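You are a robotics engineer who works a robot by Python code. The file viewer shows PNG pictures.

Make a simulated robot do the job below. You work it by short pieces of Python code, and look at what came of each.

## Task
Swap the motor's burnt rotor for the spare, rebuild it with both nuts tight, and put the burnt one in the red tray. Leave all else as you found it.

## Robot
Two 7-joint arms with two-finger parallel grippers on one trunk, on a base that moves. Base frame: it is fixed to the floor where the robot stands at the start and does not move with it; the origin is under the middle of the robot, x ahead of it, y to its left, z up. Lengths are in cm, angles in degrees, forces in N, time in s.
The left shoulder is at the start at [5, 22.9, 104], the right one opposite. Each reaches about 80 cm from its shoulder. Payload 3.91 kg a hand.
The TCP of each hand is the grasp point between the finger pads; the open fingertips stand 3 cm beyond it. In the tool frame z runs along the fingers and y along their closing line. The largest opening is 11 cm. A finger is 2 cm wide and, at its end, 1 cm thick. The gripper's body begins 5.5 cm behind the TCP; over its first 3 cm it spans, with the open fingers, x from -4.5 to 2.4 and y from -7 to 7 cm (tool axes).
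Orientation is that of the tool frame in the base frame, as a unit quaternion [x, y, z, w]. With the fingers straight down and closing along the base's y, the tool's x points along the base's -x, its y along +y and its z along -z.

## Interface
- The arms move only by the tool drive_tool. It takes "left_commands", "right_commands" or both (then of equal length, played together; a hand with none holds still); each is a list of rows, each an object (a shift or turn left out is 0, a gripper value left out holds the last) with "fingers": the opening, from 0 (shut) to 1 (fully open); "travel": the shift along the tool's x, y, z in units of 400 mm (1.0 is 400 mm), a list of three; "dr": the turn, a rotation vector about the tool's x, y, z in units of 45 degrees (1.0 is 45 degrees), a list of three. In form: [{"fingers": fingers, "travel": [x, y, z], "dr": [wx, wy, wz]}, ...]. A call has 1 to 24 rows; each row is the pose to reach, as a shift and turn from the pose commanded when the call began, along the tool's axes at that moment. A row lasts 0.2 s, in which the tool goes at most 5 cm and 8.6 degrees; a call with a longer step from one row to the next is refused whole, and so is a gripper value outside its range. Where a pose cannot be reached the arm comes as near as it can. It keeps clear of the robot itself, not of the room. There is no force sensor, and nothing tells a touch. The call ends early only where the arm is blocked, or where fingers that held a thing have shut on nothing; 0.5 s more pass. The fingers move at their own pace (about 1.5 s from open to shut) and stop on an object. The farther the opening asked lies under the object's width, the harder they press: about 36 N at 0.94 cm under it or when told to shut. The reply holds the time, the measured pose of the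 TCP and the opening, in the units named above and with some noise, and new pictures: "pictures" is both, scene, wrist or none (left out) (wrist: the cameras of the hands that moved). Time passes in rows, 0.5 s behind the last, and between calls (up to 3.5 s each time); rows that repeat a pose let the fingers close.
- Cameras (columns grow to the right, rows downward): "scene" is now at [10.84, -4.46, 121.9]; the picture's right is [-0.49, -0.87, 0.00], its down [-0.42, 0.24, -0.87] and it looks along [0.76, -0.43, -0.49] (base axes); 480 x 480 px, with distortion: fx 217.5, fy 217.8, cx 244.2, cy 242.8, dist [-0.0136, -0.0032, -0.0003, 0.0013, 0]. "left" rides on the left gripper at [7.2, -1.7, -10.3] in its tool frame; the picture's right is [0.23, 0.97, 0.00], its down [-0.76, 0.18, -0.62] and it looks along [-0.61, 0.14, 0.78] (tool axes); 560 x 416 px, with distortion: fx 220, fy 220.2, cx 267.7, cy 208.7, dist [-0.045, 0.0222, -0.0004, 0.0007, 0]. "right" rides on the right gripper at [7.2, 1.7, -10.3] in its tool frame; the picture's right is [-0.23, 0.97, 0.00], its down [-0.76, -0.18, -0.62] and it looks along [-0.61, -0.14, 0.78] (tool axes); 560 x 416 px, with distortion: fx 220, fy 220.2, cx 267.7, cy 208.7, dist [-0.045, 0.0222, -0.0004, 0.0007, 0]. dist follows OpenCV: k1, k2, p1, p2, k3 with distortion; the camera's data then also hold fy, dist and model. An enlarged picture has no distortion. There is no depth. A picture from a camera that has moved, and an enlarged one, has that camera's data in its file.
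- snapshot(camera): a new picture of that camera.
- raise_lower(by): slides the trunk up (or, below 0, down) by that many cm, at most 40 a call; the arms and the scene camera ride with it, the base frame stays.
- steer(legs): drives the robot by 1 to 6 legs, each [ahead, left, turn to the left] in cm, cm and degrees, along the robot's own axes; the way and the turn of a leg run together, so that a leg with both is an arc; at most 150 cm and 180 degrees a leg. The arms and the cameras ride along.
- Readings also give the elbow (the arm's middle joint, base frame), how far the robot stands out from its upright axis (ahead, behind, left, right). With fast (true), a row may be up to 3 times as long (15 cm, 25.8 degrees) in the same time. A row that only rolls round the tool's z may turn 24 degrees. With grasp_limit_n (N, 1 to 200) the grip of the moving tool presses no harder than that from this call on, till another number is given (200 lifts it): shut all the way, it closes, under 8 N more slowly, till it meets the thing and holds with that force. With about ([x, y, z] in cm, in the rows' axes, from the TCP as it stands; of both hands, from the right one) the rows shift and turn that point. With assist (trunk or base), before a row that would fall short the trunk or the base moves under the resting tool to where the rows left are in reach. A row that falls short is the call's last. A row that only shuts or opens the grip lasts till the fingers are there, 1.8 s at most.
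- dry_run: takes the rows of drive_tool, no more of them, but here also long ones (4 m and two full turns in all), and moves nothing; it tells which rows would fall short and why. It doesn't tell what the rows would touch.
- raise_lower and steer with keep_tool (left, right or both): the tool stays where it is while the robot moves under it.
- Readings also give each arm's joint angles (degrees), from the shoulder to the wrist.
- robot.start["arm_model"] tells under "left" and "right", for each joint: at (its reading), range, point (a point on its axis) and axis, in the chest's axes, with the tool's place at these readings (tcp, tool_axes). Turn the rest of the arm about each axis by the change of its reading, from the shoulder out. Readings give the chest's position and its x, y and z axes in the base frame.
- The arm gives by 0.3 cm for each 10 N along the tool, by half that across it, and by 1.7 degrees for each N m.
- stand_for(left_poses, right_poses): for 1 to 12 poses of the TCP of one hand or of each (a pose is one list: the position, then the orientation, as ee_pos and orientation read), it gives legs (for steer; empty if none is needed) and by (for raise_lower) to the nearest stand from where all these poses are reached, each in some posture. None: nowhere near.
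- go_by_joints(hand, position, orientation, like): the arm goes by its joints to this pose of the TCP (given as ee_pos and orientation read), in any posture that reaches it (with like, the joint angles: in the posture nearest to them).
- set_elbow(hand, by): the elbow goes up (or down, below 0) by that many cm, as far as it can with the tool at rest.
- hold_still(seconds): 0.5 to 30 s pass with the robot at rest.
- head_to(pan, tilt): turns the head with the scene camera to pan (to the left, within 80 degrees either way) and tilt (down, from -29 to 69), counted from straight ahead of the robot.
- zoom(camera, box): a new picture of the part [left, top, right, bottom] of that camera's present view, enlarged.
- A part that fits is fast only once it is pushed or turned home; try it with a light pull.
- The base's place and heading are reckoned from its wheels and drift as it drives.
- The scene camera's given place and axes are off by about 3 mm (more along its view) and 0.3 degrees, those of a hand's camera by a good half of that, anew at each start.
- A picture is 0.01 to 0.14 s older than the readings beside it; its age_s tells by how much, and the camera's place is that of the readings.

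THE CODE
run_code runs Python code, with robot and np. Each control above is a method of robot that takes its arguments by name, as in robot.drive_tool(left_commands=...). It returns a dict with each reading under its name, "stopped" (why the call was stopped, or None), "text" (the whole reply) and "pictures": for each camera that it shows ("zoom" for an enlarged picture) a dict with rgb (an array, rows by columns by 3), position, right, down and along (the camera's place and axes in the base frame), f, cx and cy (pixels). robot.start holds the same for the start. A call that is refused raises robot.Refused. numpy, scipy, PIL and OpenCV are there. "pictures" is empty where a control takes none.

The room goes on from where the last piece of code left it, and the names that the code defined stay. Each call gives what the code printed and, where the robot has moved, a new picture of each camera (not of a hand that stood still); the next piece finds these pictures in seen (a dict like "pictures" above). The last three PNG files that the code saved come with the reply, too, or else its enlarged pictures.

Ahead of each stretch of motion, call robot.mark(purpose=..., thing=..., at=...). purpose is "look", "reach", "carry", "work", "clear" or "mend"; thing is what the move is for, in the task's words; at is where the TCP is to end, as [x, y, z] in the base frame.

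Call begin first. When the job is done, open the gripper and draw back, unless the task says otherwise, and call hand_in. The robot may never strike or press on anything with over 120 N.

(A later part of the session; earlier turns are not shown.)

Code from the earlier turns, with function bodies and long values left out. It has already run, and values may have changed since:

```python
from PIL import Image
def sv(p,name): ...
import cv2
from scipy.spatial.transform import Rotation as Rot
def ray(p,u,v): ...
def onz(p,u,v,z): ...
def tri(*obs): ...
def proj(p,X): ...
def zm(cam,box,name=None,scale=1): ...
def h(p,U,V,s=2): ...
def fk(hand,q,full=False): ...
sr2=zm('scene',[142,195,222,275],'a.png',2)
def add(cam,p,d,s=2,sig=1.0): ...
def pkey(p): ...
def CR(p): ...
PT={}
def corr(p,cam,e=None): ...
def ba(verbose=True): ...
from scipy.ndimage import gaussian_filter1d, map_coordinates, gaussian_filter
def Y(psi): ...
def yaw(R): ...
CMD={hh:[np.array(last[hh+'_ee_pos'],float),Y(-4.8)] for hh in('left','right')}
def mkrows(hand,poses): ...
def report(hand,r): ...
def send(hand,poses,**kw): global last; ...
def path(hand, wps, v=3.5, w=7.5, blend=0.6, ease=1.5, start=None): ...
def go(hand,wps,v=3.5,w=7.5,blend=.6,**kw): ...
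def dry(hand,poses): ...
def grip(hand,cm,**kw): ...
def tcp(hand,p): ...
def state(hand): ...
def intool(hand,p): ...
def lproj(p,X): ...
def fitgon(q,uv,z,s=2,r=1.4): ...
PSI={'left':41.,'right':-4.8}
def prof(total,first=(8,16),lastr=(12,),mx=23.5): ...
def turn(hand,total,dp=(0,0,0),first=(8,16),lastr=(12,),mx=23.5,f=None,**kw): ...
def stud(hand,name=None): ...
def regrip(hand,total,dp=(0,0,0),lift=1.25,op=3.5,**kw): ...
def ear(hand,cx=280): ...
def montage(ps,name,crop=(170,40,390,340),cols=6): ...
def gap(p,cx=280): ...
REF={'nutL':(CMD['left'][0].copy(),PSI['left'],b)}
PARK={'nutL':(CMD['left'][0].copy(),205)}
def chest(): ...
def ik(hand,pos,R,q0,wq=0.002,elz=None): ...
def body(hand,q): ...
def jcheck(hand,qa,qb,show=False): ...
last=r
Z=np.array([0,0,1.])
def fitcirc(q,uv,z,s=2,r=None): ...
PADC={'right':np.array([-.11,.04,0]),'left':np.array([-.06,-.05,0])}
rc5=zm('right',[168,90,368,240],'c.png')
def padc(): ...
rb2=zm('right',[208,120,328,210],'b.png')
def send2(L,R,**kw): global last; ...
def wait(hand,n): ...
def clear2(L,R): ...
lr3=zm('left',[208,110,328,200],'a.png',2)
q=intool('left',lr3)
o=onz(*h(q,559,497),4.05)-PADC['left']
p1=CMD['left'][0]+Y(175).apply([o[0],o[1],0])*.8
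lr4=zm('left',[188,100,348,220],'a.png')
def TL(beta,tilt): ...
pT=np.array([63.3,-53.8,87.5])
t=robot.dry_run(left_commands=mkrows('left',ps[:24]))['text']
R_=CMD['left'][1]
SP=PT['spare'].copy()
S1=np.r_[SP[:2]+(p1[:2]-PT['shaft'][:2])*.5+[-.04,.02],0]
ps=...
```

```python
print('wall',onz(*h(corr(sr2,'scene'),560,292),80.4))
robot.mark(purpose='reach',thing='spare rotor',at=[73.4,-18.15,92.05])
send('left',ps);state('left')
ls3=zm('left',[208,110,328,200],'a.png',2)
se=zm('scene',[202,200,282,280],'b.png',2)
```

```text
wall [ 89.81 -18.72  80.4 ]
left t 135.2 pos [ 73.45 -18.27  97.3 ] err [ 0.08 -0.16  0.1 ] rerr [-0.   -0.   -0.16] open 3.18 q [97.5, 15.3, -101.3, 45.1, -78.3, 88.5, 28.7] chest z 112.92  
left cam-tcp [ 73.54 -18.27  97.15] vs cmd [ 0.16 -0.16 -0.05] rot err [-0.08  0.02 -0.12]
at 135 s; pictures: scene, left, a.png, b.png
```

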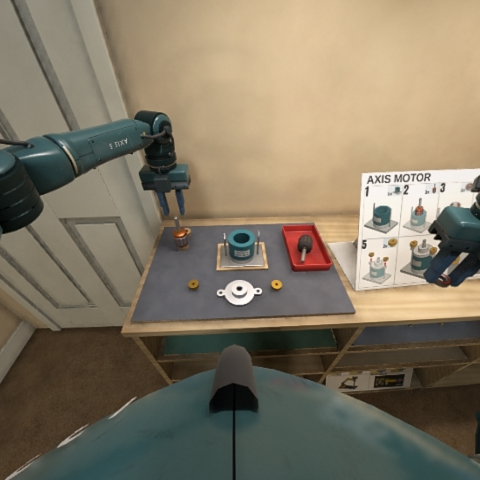

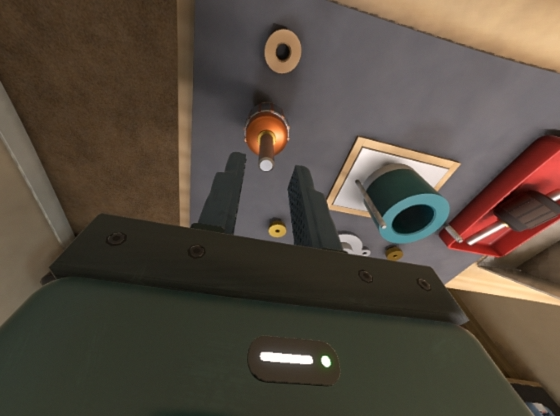

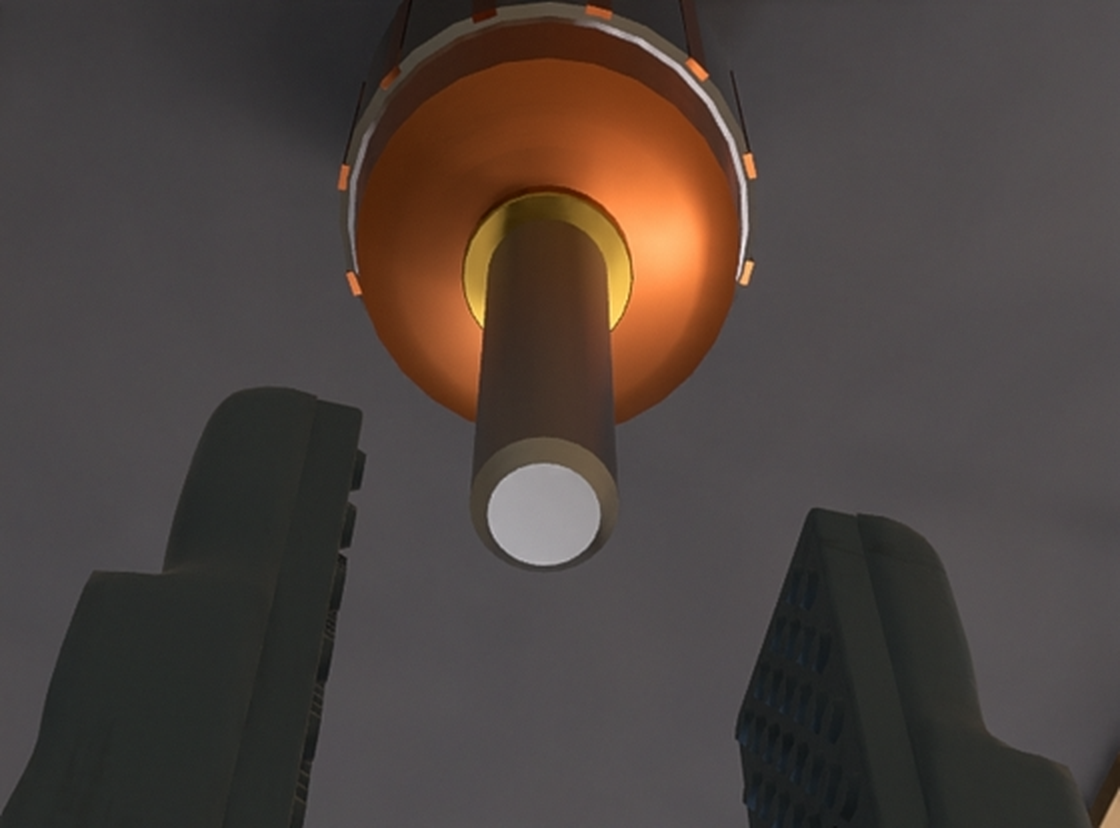

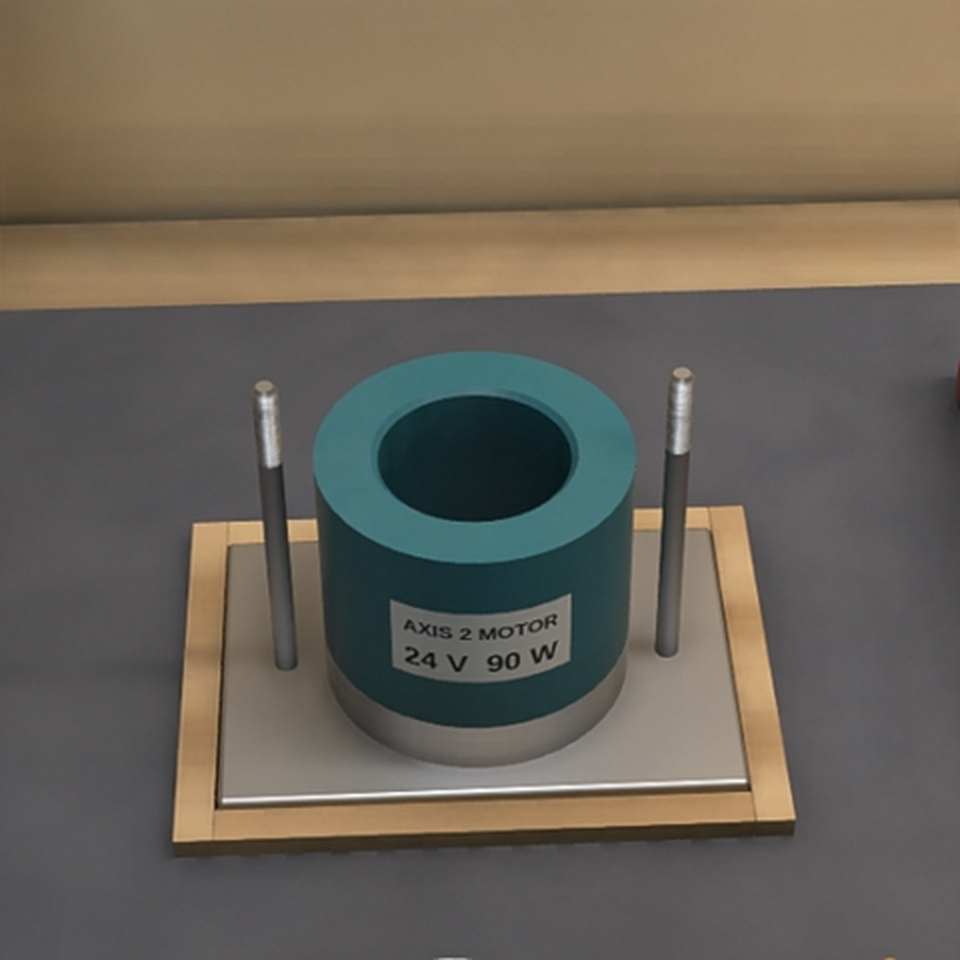

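```python
q=intool('left',ls3)
o=onz(*h(q,544,515),4.2)-PADC['left'];o2=onz(*h(q,547,278),9.2)-PADC['left'];print('shaft',o,'collar',o2)
assert np.hypot(*o[:2])<.35 and np.hypot(*(o-o2)[:2])<.1
p2=CMD['left'][0]+Y(175).apply([o[0],o[1],0])*.85;p2[2]=92.1
ps=path('left',[(p2+1.2*Z,None,3.0,2),(p2,None,2.6,1)]);ps.append((p2,Y(175),0.));send('left',ps);state('left')
ls4=zm('left',[188,100,348,220],'a.png')
robot.mark(purpose='carry',thing='spare rotor',at=[66.7,-36.15,92.8])
pA=np.array([66.62,-36.06,0])
go('left',[(p2+2.2*Z,None,None,.9),(p2+8*Z+[-.5,-1,0],None,None,3),([69.5,-27,103.8],None,None),(pA+103.6*Z,None,None),(pA+100.3*Z,None,None,1.6)]);state('left')
ls5=zm('left',[188,70,348,220],'b.png',2)
ss5=zm('scene',[202,190,282,270],'c.png',2)
```

```text
shaft [-0.14 -0.09  4.2 ] collar [-0.13 -0.09  9.2 ]
left t 137.1 pos [ 73.27 -18.31  91.97] err [ 0.01 -0.29 -0.13] rerr [ 0.    0.11 -0.04] open 1.16 q [92.8, 15.9, -102.3, 46.4, -80.0, 83.6, 29.3] chest z 112.92  
left cam-tcp [ 73.4  -18.11  92.06] vs cmd [ 0.13 -0.09 -0.04] rot err [-0.    0.12 -0.09]
left t 140.8 pos [ 66.77 -36.03 100.24] err [ 0.15  0.03 -0.06] rerr [ 0.12  0.11 -0.04] open 1.16 q [101.0, -4.3, -100.1, 43.5, -74.5, 90.6, 46.8] chest z 113.08  
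left cam-tcp [ 66.78 -36.02 100.33] vs cmd [0.16 0.04 0.03] rot err [ 0.05  0.06 -0.03]
at 141 s; pictures: scene, left, a.png, b.png, c.png
```

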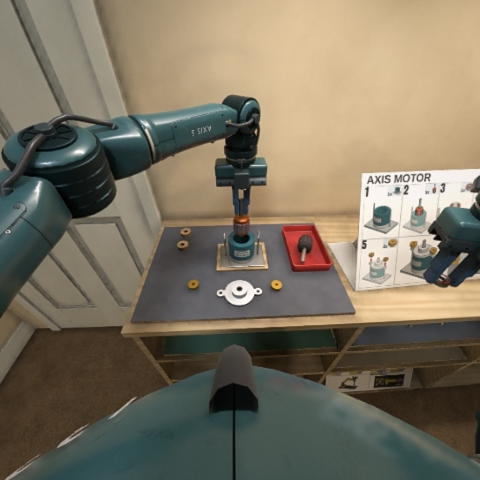

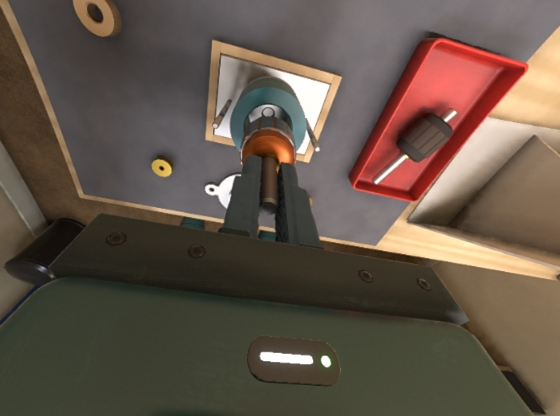

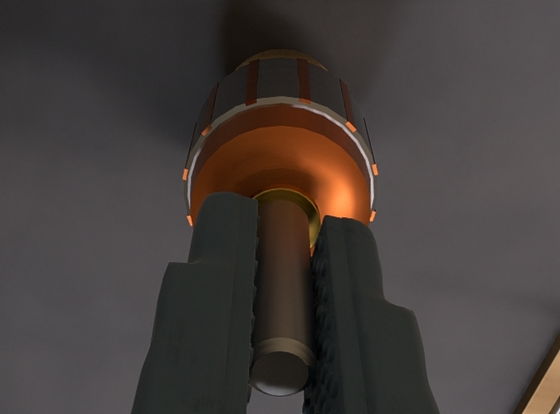

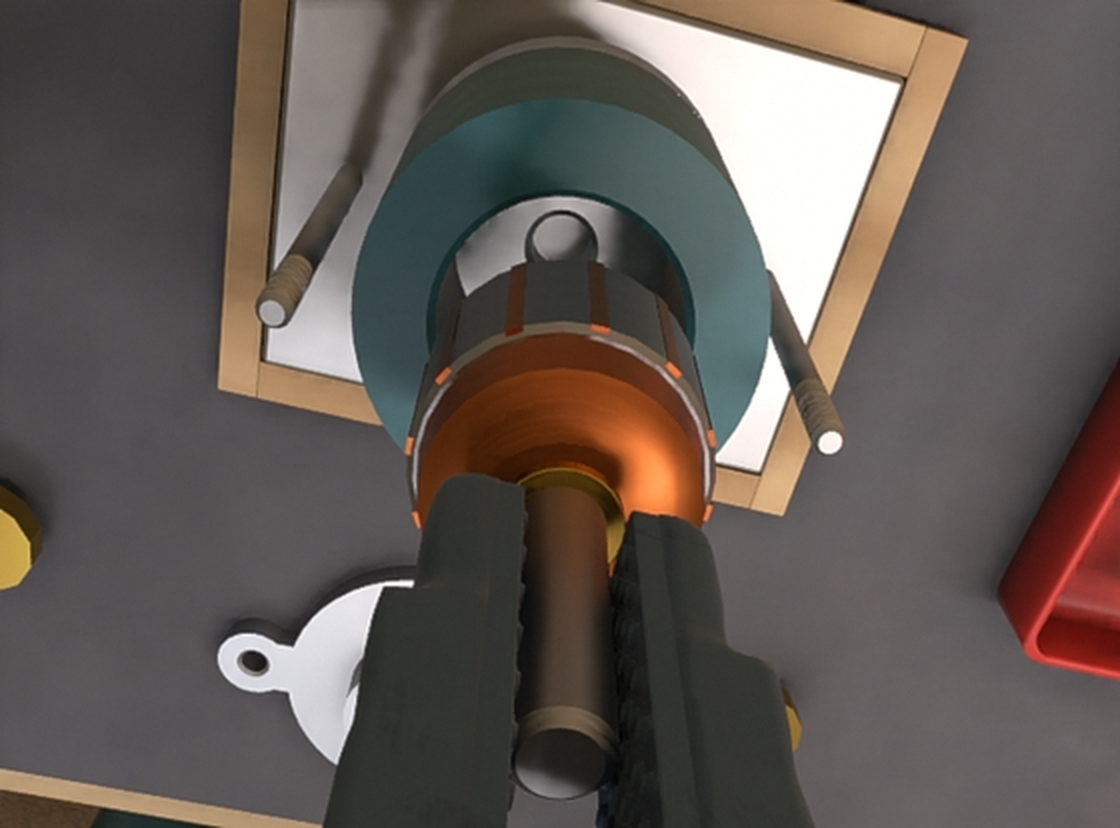

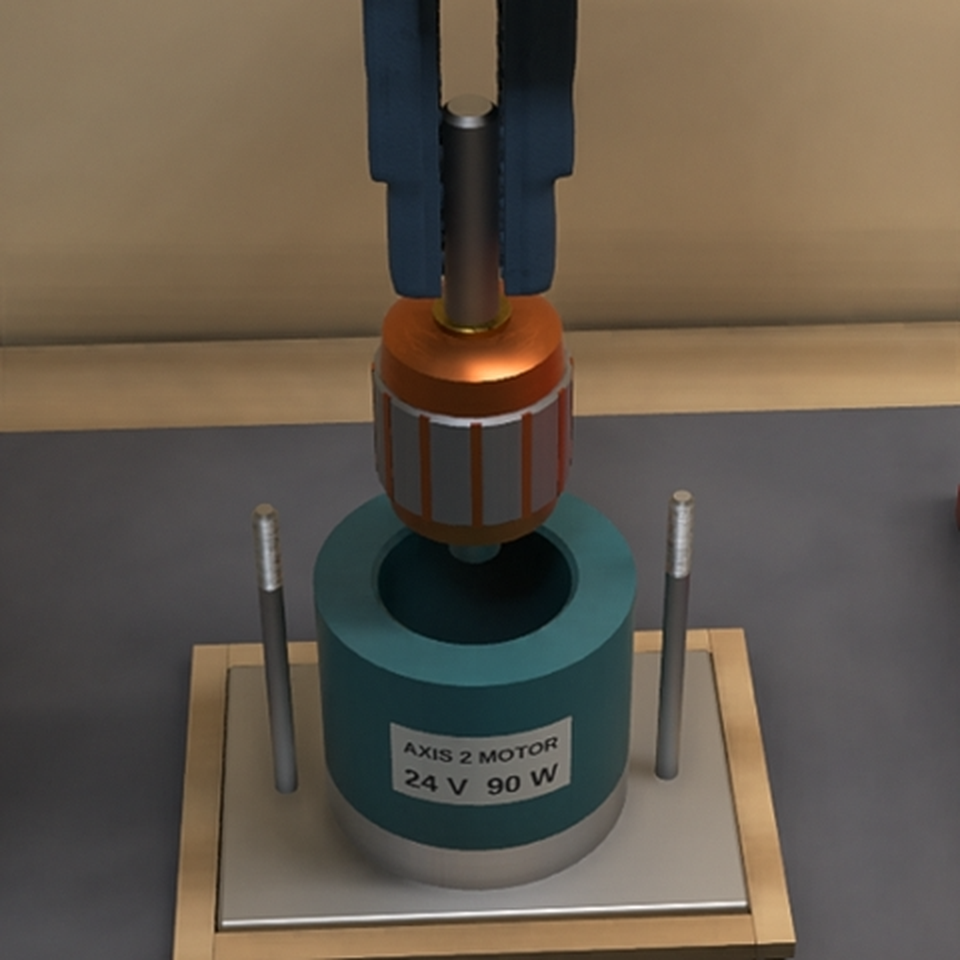

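```python
def mid(q,a,b,s=2,L=9.6):
    z=5;A=onz(*h(q,*a,s=s),z);B=onz(*h(q,*b,s=s),z);c=np.array(q['position']);k=L/np.linalg.norm(A-B)
    d=B-A;return c+((A+B)/2-c)*k,np.degrees(np.arctan2(d[0],d[1]))
q=intool('left',lr4);print('ref studs',mid(q,(22,227),(514,329),1),'shaft',onz(*h(q,280,371,1),-.9))
q=intool('left',ls5);print('now studs',mid(q,(271,313),(829,442)),(onz(*h(q,271,313),9.35)+onz(*h(q,829,442),9.35))/2,'shaft',onz(*h(q,559,763),-.9),'hole',onz(*h(q,562,246),16.9))
fitcirc(q,[(563,99),(352,310),(771,310),(420,154),(705,154),(380,425),(742,430)],11.55,r=3.8)
fitcirc(q,[(514,331),(601,328),(674,371),(712,438),(708,513),(442,377),(409,444),(417,519)],5.4)
```

```text
ref studs (array([-0.08, -0.03,  1.93]), np.float64(-0.3079258021510552)) shaft [-0.04 -0.04 -0.9 ]
now studs (array([-0.04, -0.05,  9.37]), np.float64(0.013463772963368014)) [-0.03 -0.05  9.35] shaft [-0.08 -0.05 -0.9 ] hole [ 0.06 -0.02 16.9 ]
   if r= 3.8 [-0.   -0.01 11.34]
circle z 11.55 [-0.07  0.    3.84] res 0.053
circle z 5.4 [ 0.03 -0.05  2.17] res 0.012
at 141 s; pictures: none, as the robot has not moved
```

```python
pA=pA+[.02,-.01,0]
go('left',[(pA+98*Z,None,None,.9),(pA+94.9*Z,None,None,1.1),(pA+92.6*Z,None,None,.45)]);state('left')
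ls6=zm('left',[188,100,348,220],'a.png')
ss6=zm('scene',[202,200,282,280],'c.png',2)
```

```text
left t 143.5 pos [ 66.7  -36.18  92.75] err [ 0.06 -0.11  0.15] rerr [ 0.12  0.11 -0.04] open 1.16 q [94.1, -3.9, -103.0, 45.3, -77.7, 83.6, 47.8] chest z 113.09  
left cam-tcp [ 66.8  -36.15  92.81] vs cmd [ 0.16 -0.08  0.21] rot err [-0.01  0.08  0.01]
at 144 s; pictures: scene, left, a.png, c.png
```

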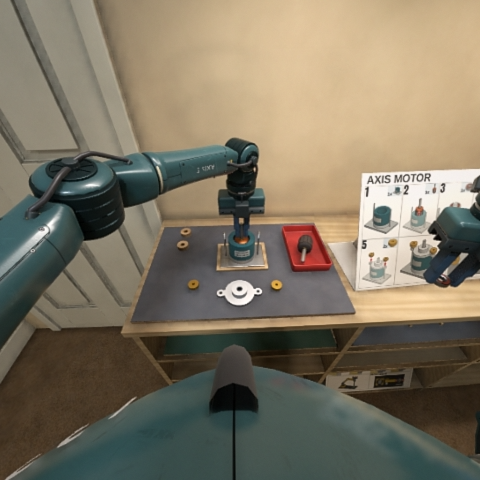

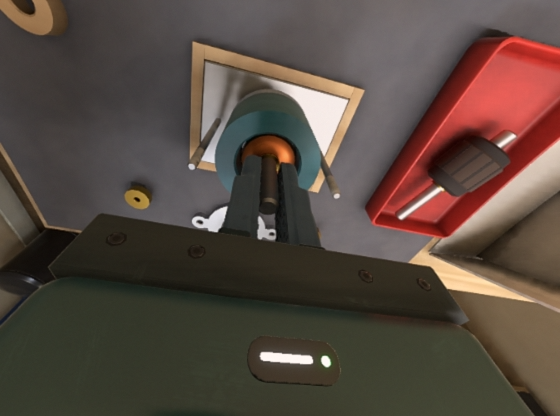

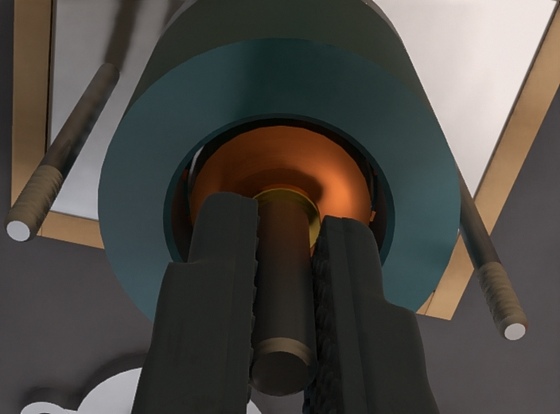

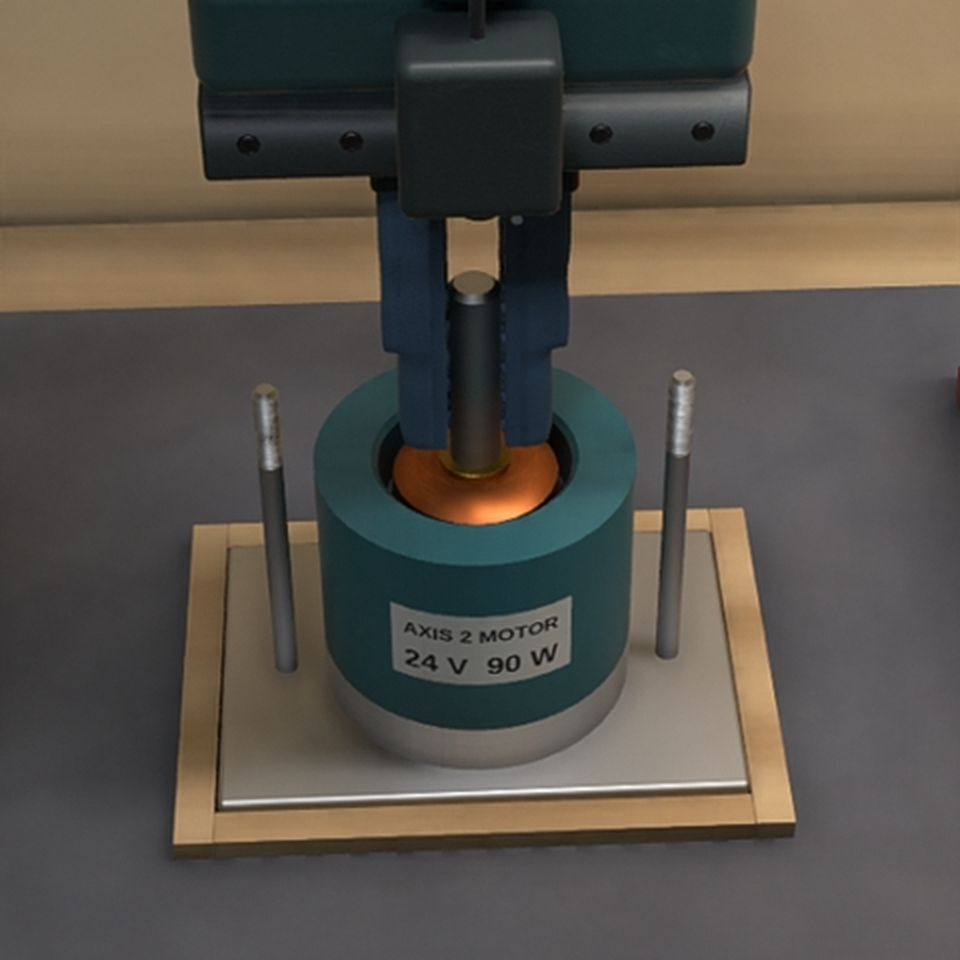

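```python
def blob(p,u,v,r=14,tol=22):
    im=p['rgb'].astype(float);g=gaussian_filter(im,(.6,.6,0));c=g[int(v)-1:int(v)+2,int(u)-1:int(u)+2].mean((0,1))
    yy,xx=np.mgrid[:im.shape[0],:im.shape[1]];m=(np.abs(g-c).max(2)<tol)&(np.hypot(xx-u,yy-v)<r)
    n,l,st,ce=cv2.connectedComponentsWithStats(m.astype(np.uint8));return ce[l[int(v),int(u)]]
robot.mark(purpose='work',thing='spare rotor',at=[66.7,-36.15,92.75])
send('left',[(pA+92.4*Z,Y(175),None),(pA+92.25*Z,Y(175),None)]);state('left')
ls7=zm('left',[188,100,348,220],'a.png');ss7=zm('scene',[202,200,282,280],'c.png',2)
for p,a,b in[(lr4,(22,227),(514,329)),(ls6,(18,231),(515,332)),(ls7,(18,231),(515,332))]:
    A,B=blob(p,*a),blob(p,*b);print(A,B,mid(intool('left',p),A,B,1))
Image.fromarray(np.hstack([p['rgb'][170:414,220:340] for p in(lr4,ls4,ls6,ls7)])).resize((1440,732),Image.LANCZOS).save('b.png')
```

```text
left t 144.2 pos [ 66.68 -36.16  92.74] err [ 0.04 -0.09  0.49] rerr [-0.   -0.   -0.04] open 1.16 q [94.0, -3.8, -102.9, 45.3, -77.8, 83.5, 47.8] chest z 113.01  
left cam-tcp [ 66.77 -36.13  92.8 ] vs cmd [ 0.13 -0.06  0.55] rot err [-0.1  -0.    0.02]
[ 21.3  226.34] [513.76 328.43] (array([-0.07, -0.04,  1.93]), np.float64(-0.3012970249930567))
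[ 17.94 230.68] [514.56 331.34] (array([-0.07, -0.06,  1.8 ]), np.float64(-0.05685174390010042))
[ 18.61 229.95] [515.6  330.39] (array([-0.05, -0.05,  1.8 ]), np.float64(-0.006684625170786607))
at 144 s; pictures: scene, a.png, c.png, b.png
```

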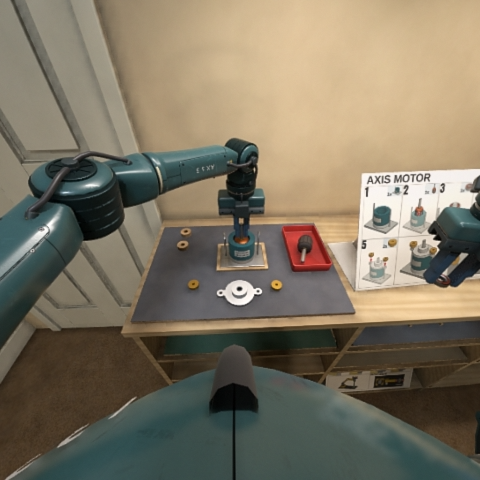

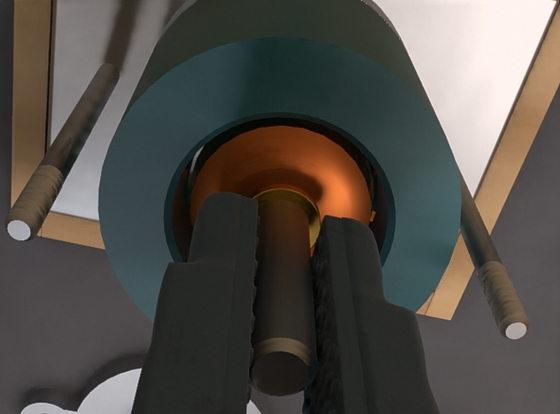

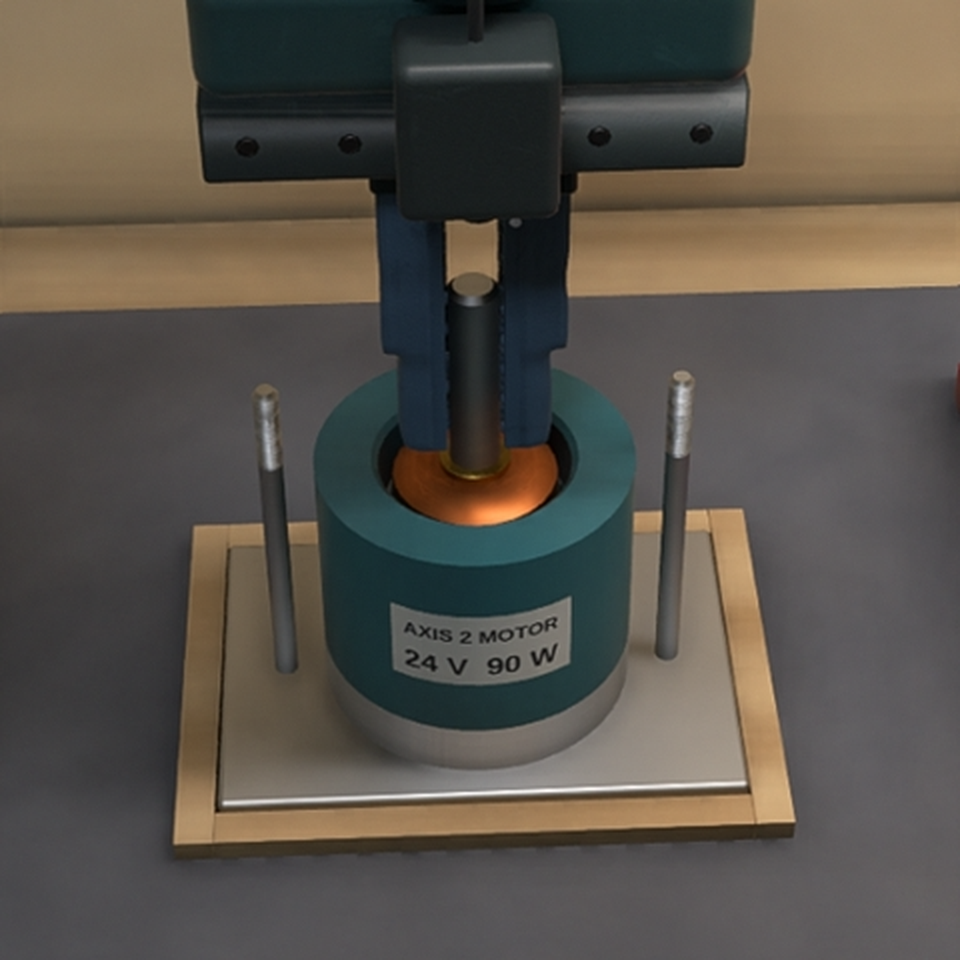

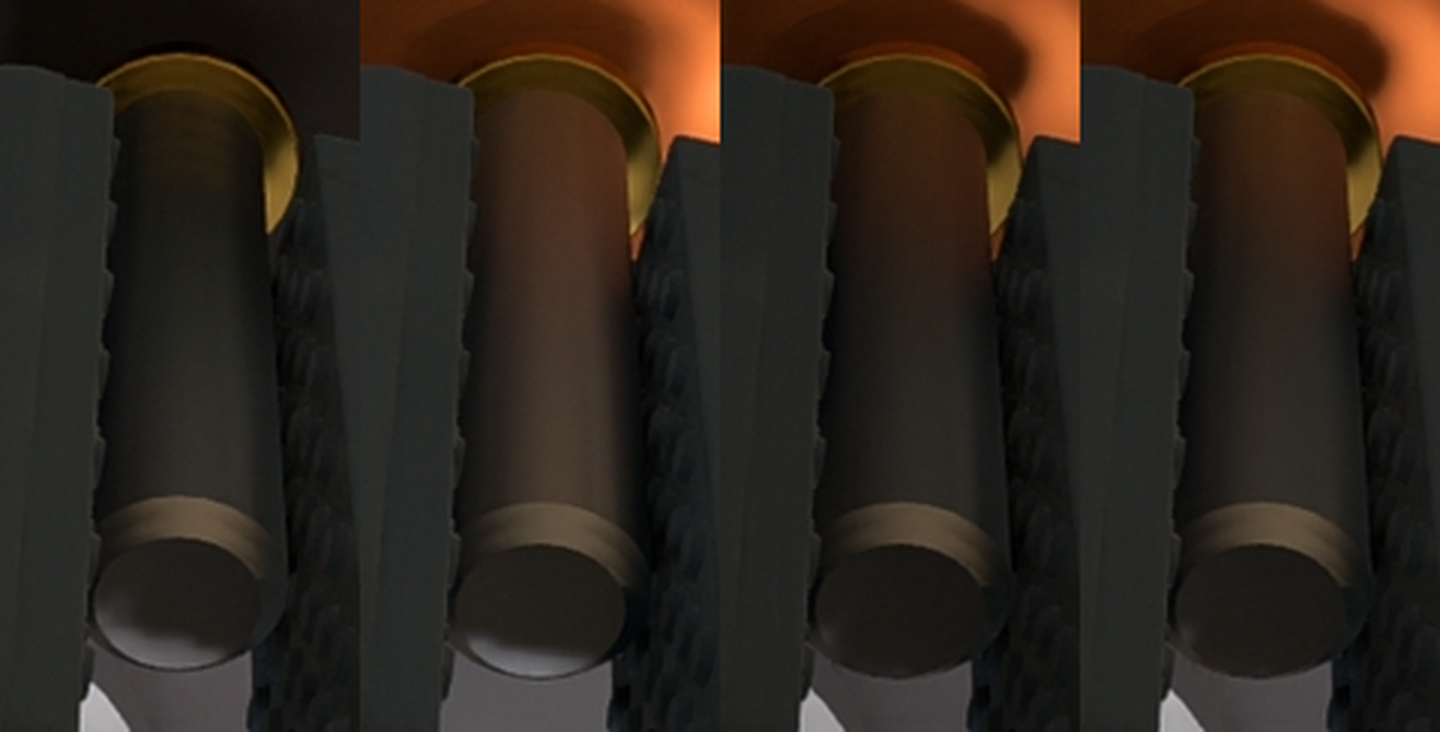

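```python
send('left',[(pA+92.65*Z,Y(175),None),(pA+92.9*Z,Y(175),None)]);state('left')
ls8=zm('left',[188,100,348,220],'a.png')
A,B=blob(ls8,19,229),blob(ls8,514,330);print(A,B,mid(intool('left',ls8),A,B,1))
```

```text
left t 144.9 pos [ 66.67 -36.14  92.88] err [ 0.03 -0.07 -0.02] rerr [0.12 0.22 0.07] open 1.16 q [94.1, -3.7, -102.9, 45.7, -77.7, 83.7, 48.0] chest z 112.95  
left cam-tcp [ 66.66 -36.11  92.83] vs cmd [ 0.02 -0.04 -0.07] rot err [ 0.09  0.21 -0.1 ]
[ 18.75 225.43] [516.91 326.76] (array([ 0.03, -0.06,  1.81]), np.float64(-0.037638362043650064))
at 145 s; pictures: scene, a.png
```

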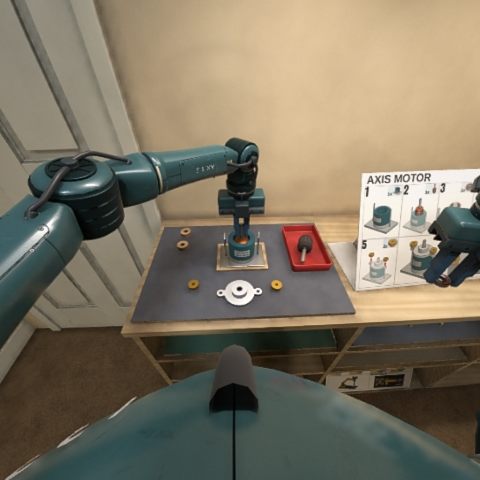

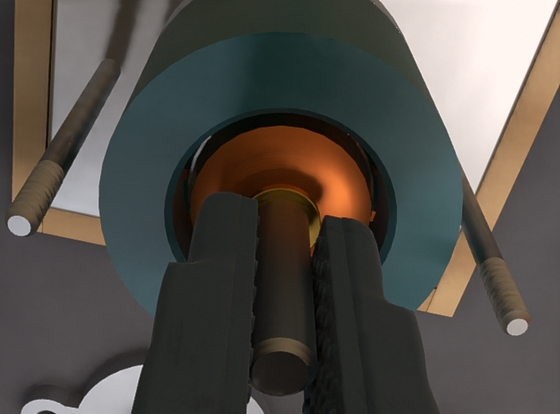

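```python
robot.mark(purpose='clear',thing='spare rotor',at=[58,-16,99])
send('left',[(pA+[.04,0,92.8],Y(175),None),(pA+[.04,0,92.8],Y(175),3.0/11)])
Lp=path('left',[(pA+98.3*Z,None,None,2.2),([62,-25,100],Y(192),4.2),([58,-16,99],Y(203),4.2)])
pB=np.array([66.68,-36.14,0])
Rp=wait('right',2)+path('right',[([44,-55,102],Y(168),None),([59,-41,100.5],Y(174.8),None),(pB+99.5*Z,None,None,3),(pB+97.6*Z,None,None,1.0)])
clear2(Lp,Rp)
robot.mark(purpose='carry',thing='bearing',at=[66.7,-36.15,91.9])
send2(Lp,Rp);PSI.update(left=203,right=174.8);state('right')
rb5=zm('right',[188,100,348,220],'a.png',2)
sb5=zm('scene',[202,190,282,270],'b.png',2)
c=proj(robot.snapshot(camera='left')['pictures']['left'],[66.7,-36.15,93.5])[0];print(c)
lb5=zm('left',[c[0]-47,c[1]-35,c[0]+47,c[1]+35],'c.png')
```

```text
left t 146.2 pos [ 66.54 -36.11  92.78] err [-0.14 -0.04 -0.02] rerr [0.12 0.22 0.07] open 2.95 q [94.0, -3.8, -102.9, 45.4, -77.7, 83.7, 47.8] chest z 112.96  
19 rows; hands apart [27. 27. 26. 24. 23. 21. 20. 19. 18. 17. 15. 13. 10.  9.  8.  8.  8.  8.
  8.] card 10.4
left t 150.3 pos [ 58.17 -15.96  99.16] err [0.17 0.04 0.16] rerr [0.11 0.02 0.07] open 4.17 q [108.5, 39.8, -105.4, 99.2, -76.7, 84.7, 84.7] chest z 113.21  
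right t 150.3 pos [ 66.77 -36.27  97.51] err [ 0.09 -0.13 -0.09] rerr [ 0.22 -0.12 -0.19] open 2.7 q [92.8, 4.9, -87.9, 54.1, 91.0, -93.3, -130.2] chest z 113.21  
right cam-tcp [ 66.93 -36.3   97.5 ] vs cmd [ 0.25 -0.16 -0.1 ] rot err [ 0.2  -0.05 -0.02]
[495.76 204.95]
at 150 s; pictures: scene, right, left, a.png, b.png, c.png
```

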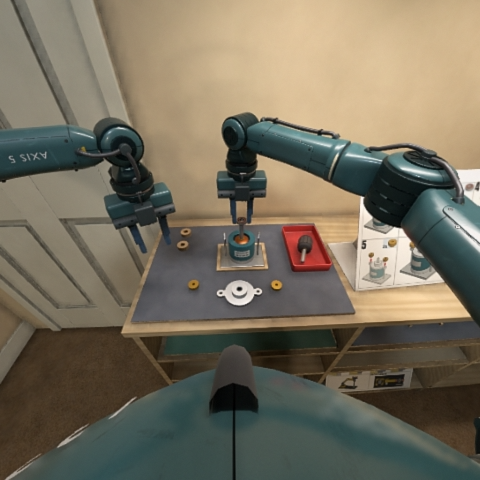

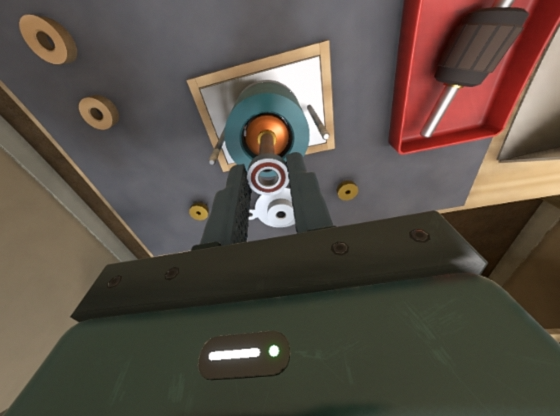

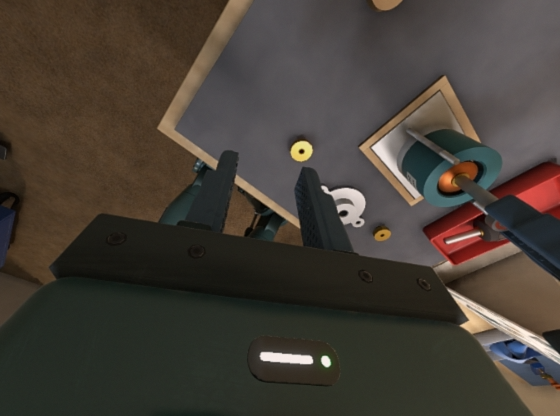

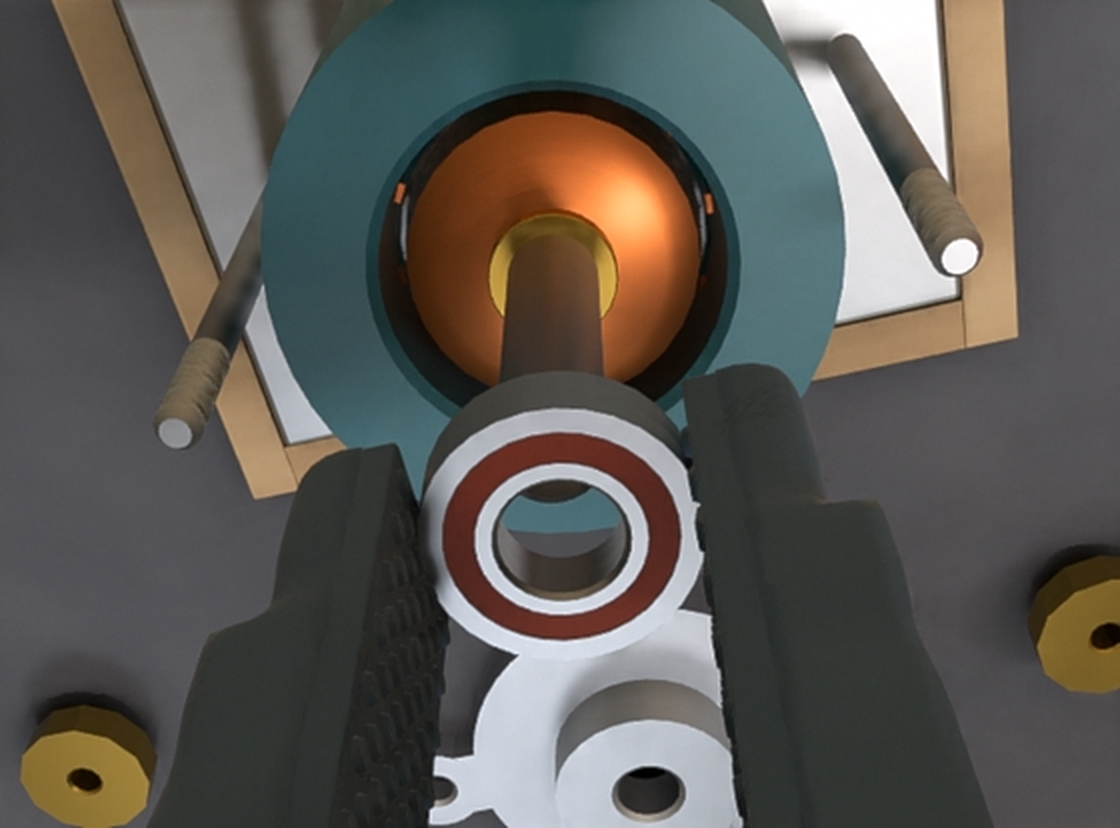

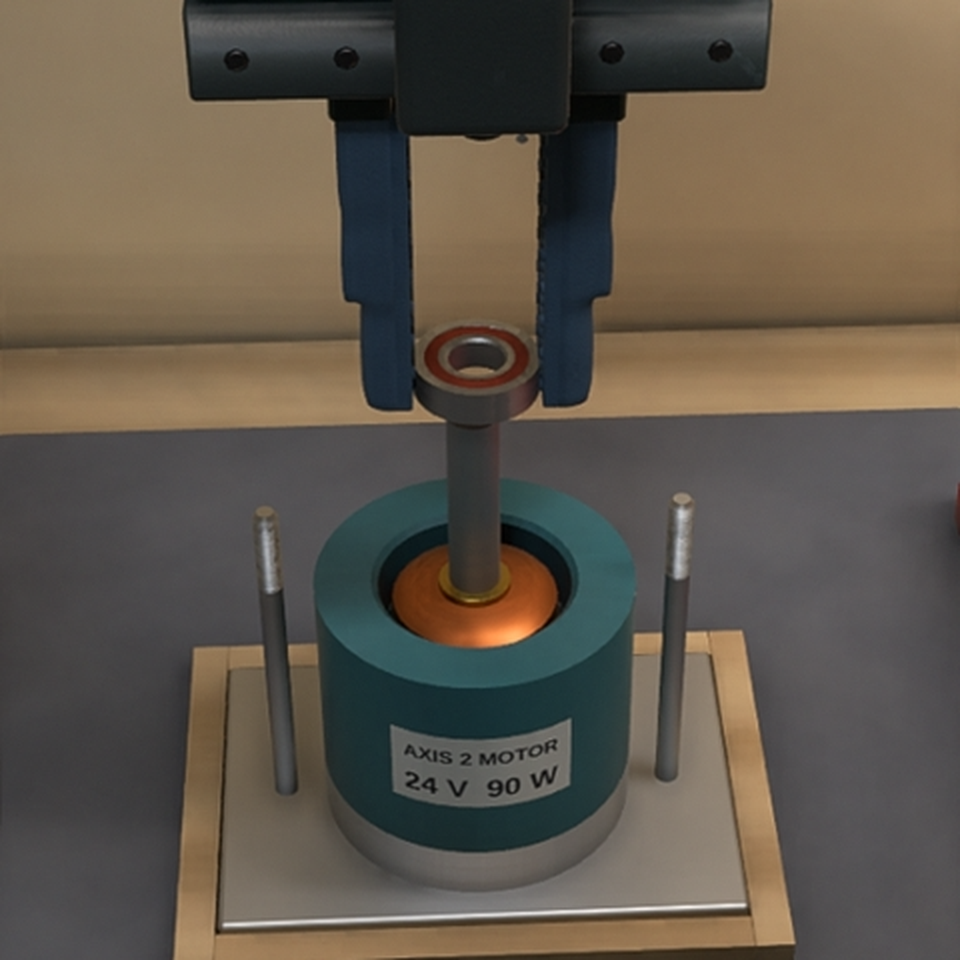

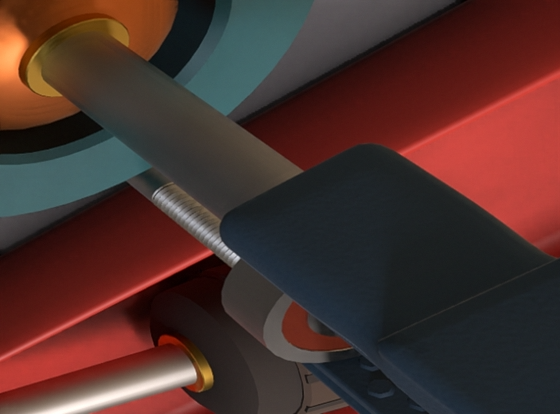

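```python
q=intool('right',rb5)
A,B=blob(rb5,88,216),blob(rb5,480,128);m,_=mid(q,A,B,1);print('studs',A,B,m)
print('collar',onz(*h(q,553,281),m[2]+2.2))
bc=fitcirc(q,[(561,432),(443,535),(681,535),(561,639),(478,461),(645,462),(478,610),(645,610)],2.22)
print('bearing outer');fitcirc(q,[(561,407),(460,444),(662,444),(561,660),(470,632),(655,631)],2.22,r=1.4)
print('shaft far edge',onz(*h(q,553,502),m[2]-2.82+.15))
q=intool('right',rb2);print('ref shaft',onz(*h(q,280,388,1),-.6),'ref bearing',onz(*h(q,281,266,1),2.22))
```

```text
studs [ 87.12 216.33] [479.5  127.64] [-0.04 -0.03  6.54]
collar [-0.07 -0.03  8.74]
circle z 2.22 [-0.16  0.04  1.15] res 0.007
bearing outer
   if r= 1.4 [-0.15  0.04  2.19]
circle z 2.22 [-0.16  0.04  1.4 ] res 0.008
shaft far edge [-0.62 -0.15  3.87]
ref shaft [-0.2   0.02 -0.6 ] ref bearing [-0.14  0.05  2.22]
at 150 s; pictures: none, as the robot has not moved
```

```python
pB=pB+Y(174.8).apply([.11,-.08,0])
send('right',[(pB+z*Z,Y(174.8),None) for z in(97.3,97.0,96.7,96.4,96.1)]);state('right')
rb6=zm('right',[188,100,348,220],'a.png')
def studs(hand,p,guess_z,ctr=(-.1,0)):
    q=intool(hand,p);uv=lproj(q,np.array([[ctr[0],ctr[1]-4.8,guess_z],[ctr[0],ctr[1]+4.8,guess_z]]))
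    A,B=blob(p,*uv[0]),blob(p,*uv[1]);m=mid(q,A,B,1);print('studs',uv.round().tolist(),A,B,m);return m[0]
m=studs('right',rb6,5.1,(-.16,.04))
if abs(last['right_ee_pos'][2]-96.1)<.25 and abs(m[2]-5.08)<.25:
    go('right',[(pB+92.6*Z,None,None,1.0),(pB+91.7*Z,None,None,.4)]);state('right')
    rb7=zm('right',[208,120,328,210],'b.png');sb7=zm('scene',[202,200,282,280],'c.png',2)
```

```text
right t 151.7 pos [ 66.8  -36.16  96.1 ] err [ 0.   -0.09  0.  ] rerr [ 0.22 -0.12 -0.19] open 2.7 q [92.2, 4.5, -89.9, 53.4, 91.8, -91.3, -130.5] chest z 113.18  
right cam-tcp [ 67.04 -36.12  96.08] vs cmd [ 0.25 -0.05 -0.02] rot err [ 0.32 -0.1  -0.06]
studs [[79.0, 248.0], [497.0, 158.0]] [ 82.37 250.04] [498.5  158.86] (array([-0.23,  0.07,  5.14]), np.float64(0.23642544851361136))
right t 153.4 pos [ 66.8  -36.15  91.69] err [ 0.   -0.08 -0.01] rerr [ 0.23 -0.01 -0.19] open 2.7 q [88.0, 4.5, -90.9, 53.5, 89.1, -87.8, -130.5] chest z 113.19  
right cam-tcp [ 67.06 -36.3   91.8 ] vs cmd [ 0.26 -0.23  0.1 ] rot err [ 0.24 -0.05 -0.1 ]
at 153 s; pictures: scene, right, a.png, b.png, c.png
```

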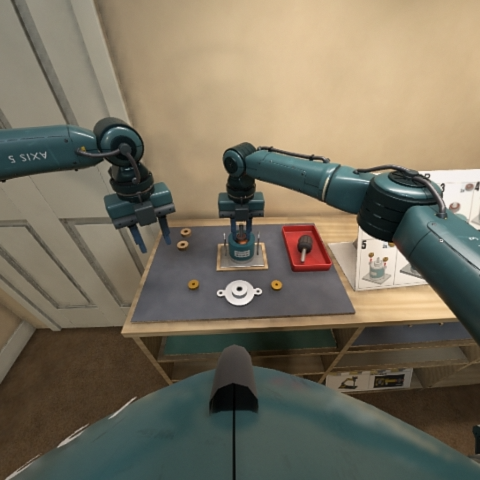

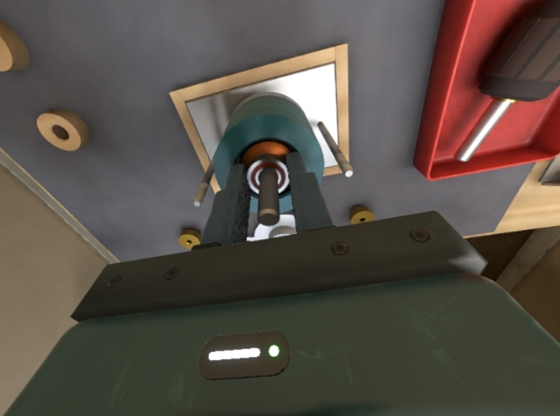

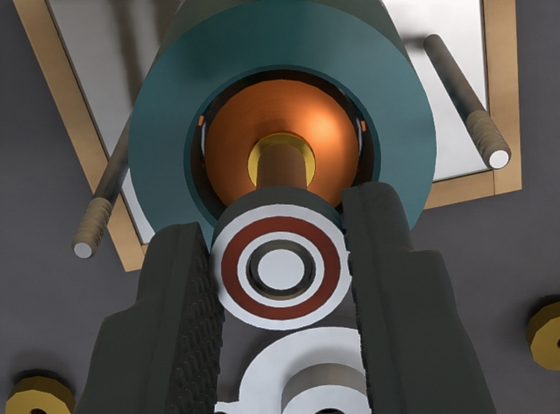

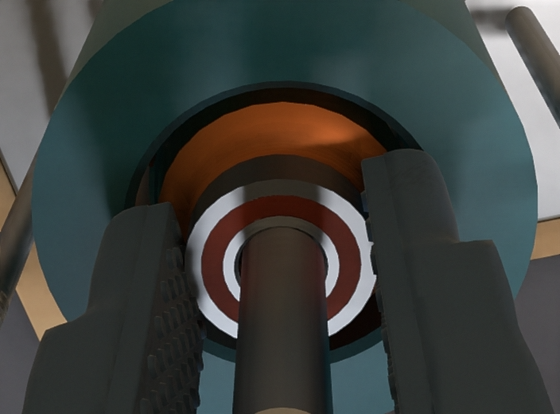

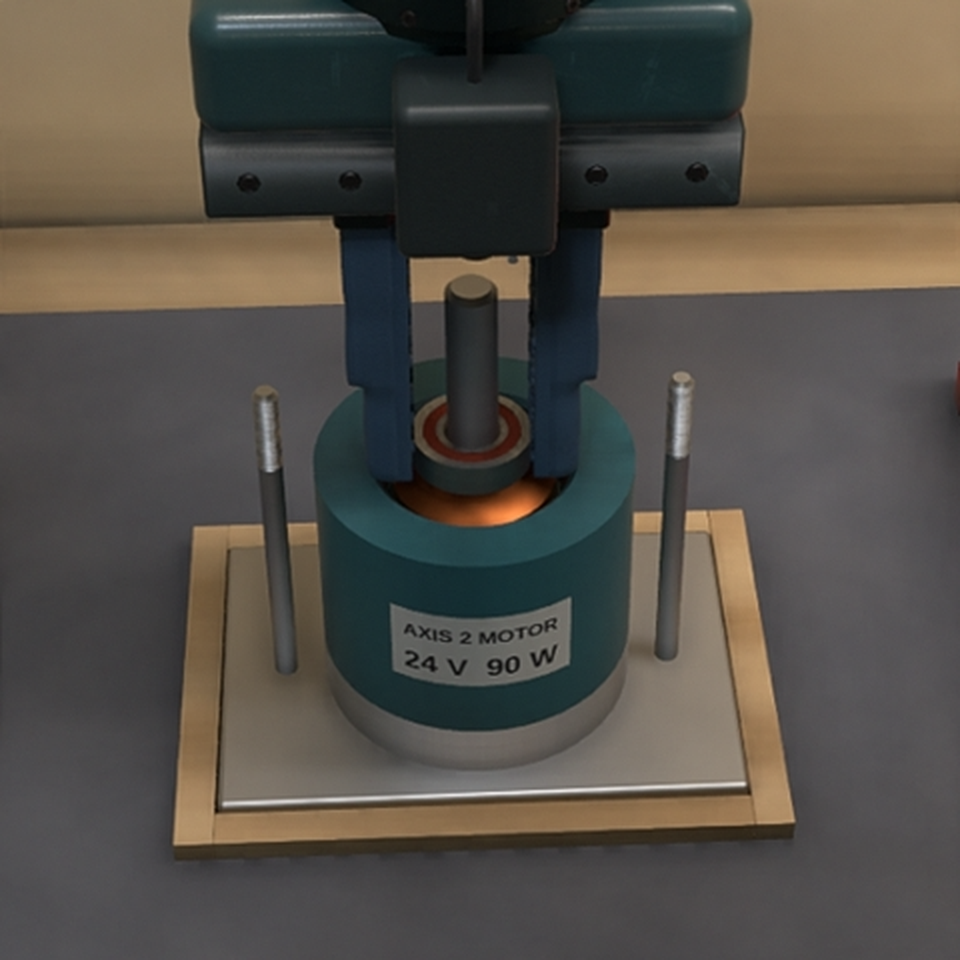

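```python
robot.mark(purpose='work',thing='bearing',at=[66.7,-36.15,91.8])
pB=pB+[0,-.05,0]
send('right',[(pB+z*Z,Y(174.8),None) for z in(91.45,91.4,91.8)]+[(pB+91.8*Z,Y(174.8),4.2/11)])
rb8=zm('right',[208,120,328,210],'a.png')
robot.mark(purpose='reach',thing='end cap',at=[53.5,-33.8,85.3])
pc=PARK['cap'][0]
go('right',[(pB+97.8*Z,None,4.6,2.4),([59,-35.5,97],None,5.4),([53.6,-34,91],None,5.4),(pc+1.2*Z,None,5.4,2.2),(pc,None,5.4,.8)]);state('right')
rc6=zm('right',[168,90,368,240],'b.png')
Image.fromarray(((rc6['rgb'].astype(int)+rc5['rgb'])//2).astype(np.uint8)).save('c.png')
```

```text
right t 154.7 pos [ 66.83 -36.18  91.67] err [ 0.03 -0.06 -0.13] rerr [ 0.23 -0.01 -0.3 ] open 4.16 q [87.9, 4.5, -90.8, 53.4, 89.0, -87.9, -130.5] chest z 113.18  
right t 157.6 pos [ 53.45 -33.89  85.13] err [-0.05 -0.09 -0.17] rerr [-0.01 -0.11 -0.19] open 5.37 q [83.4, 15.5, -97.1, 91.8, 83.1, -81.2, -102.2] chest z 112.71  
right cam-tcp [ 53.62 -33.93  85.26] vs cmd [ 0.12 -0.13 -0.04] rot err [ 0.11 -0.11 -0.12]
at 158 s; pictures: scene, right, a.png, b.png, c.png
```

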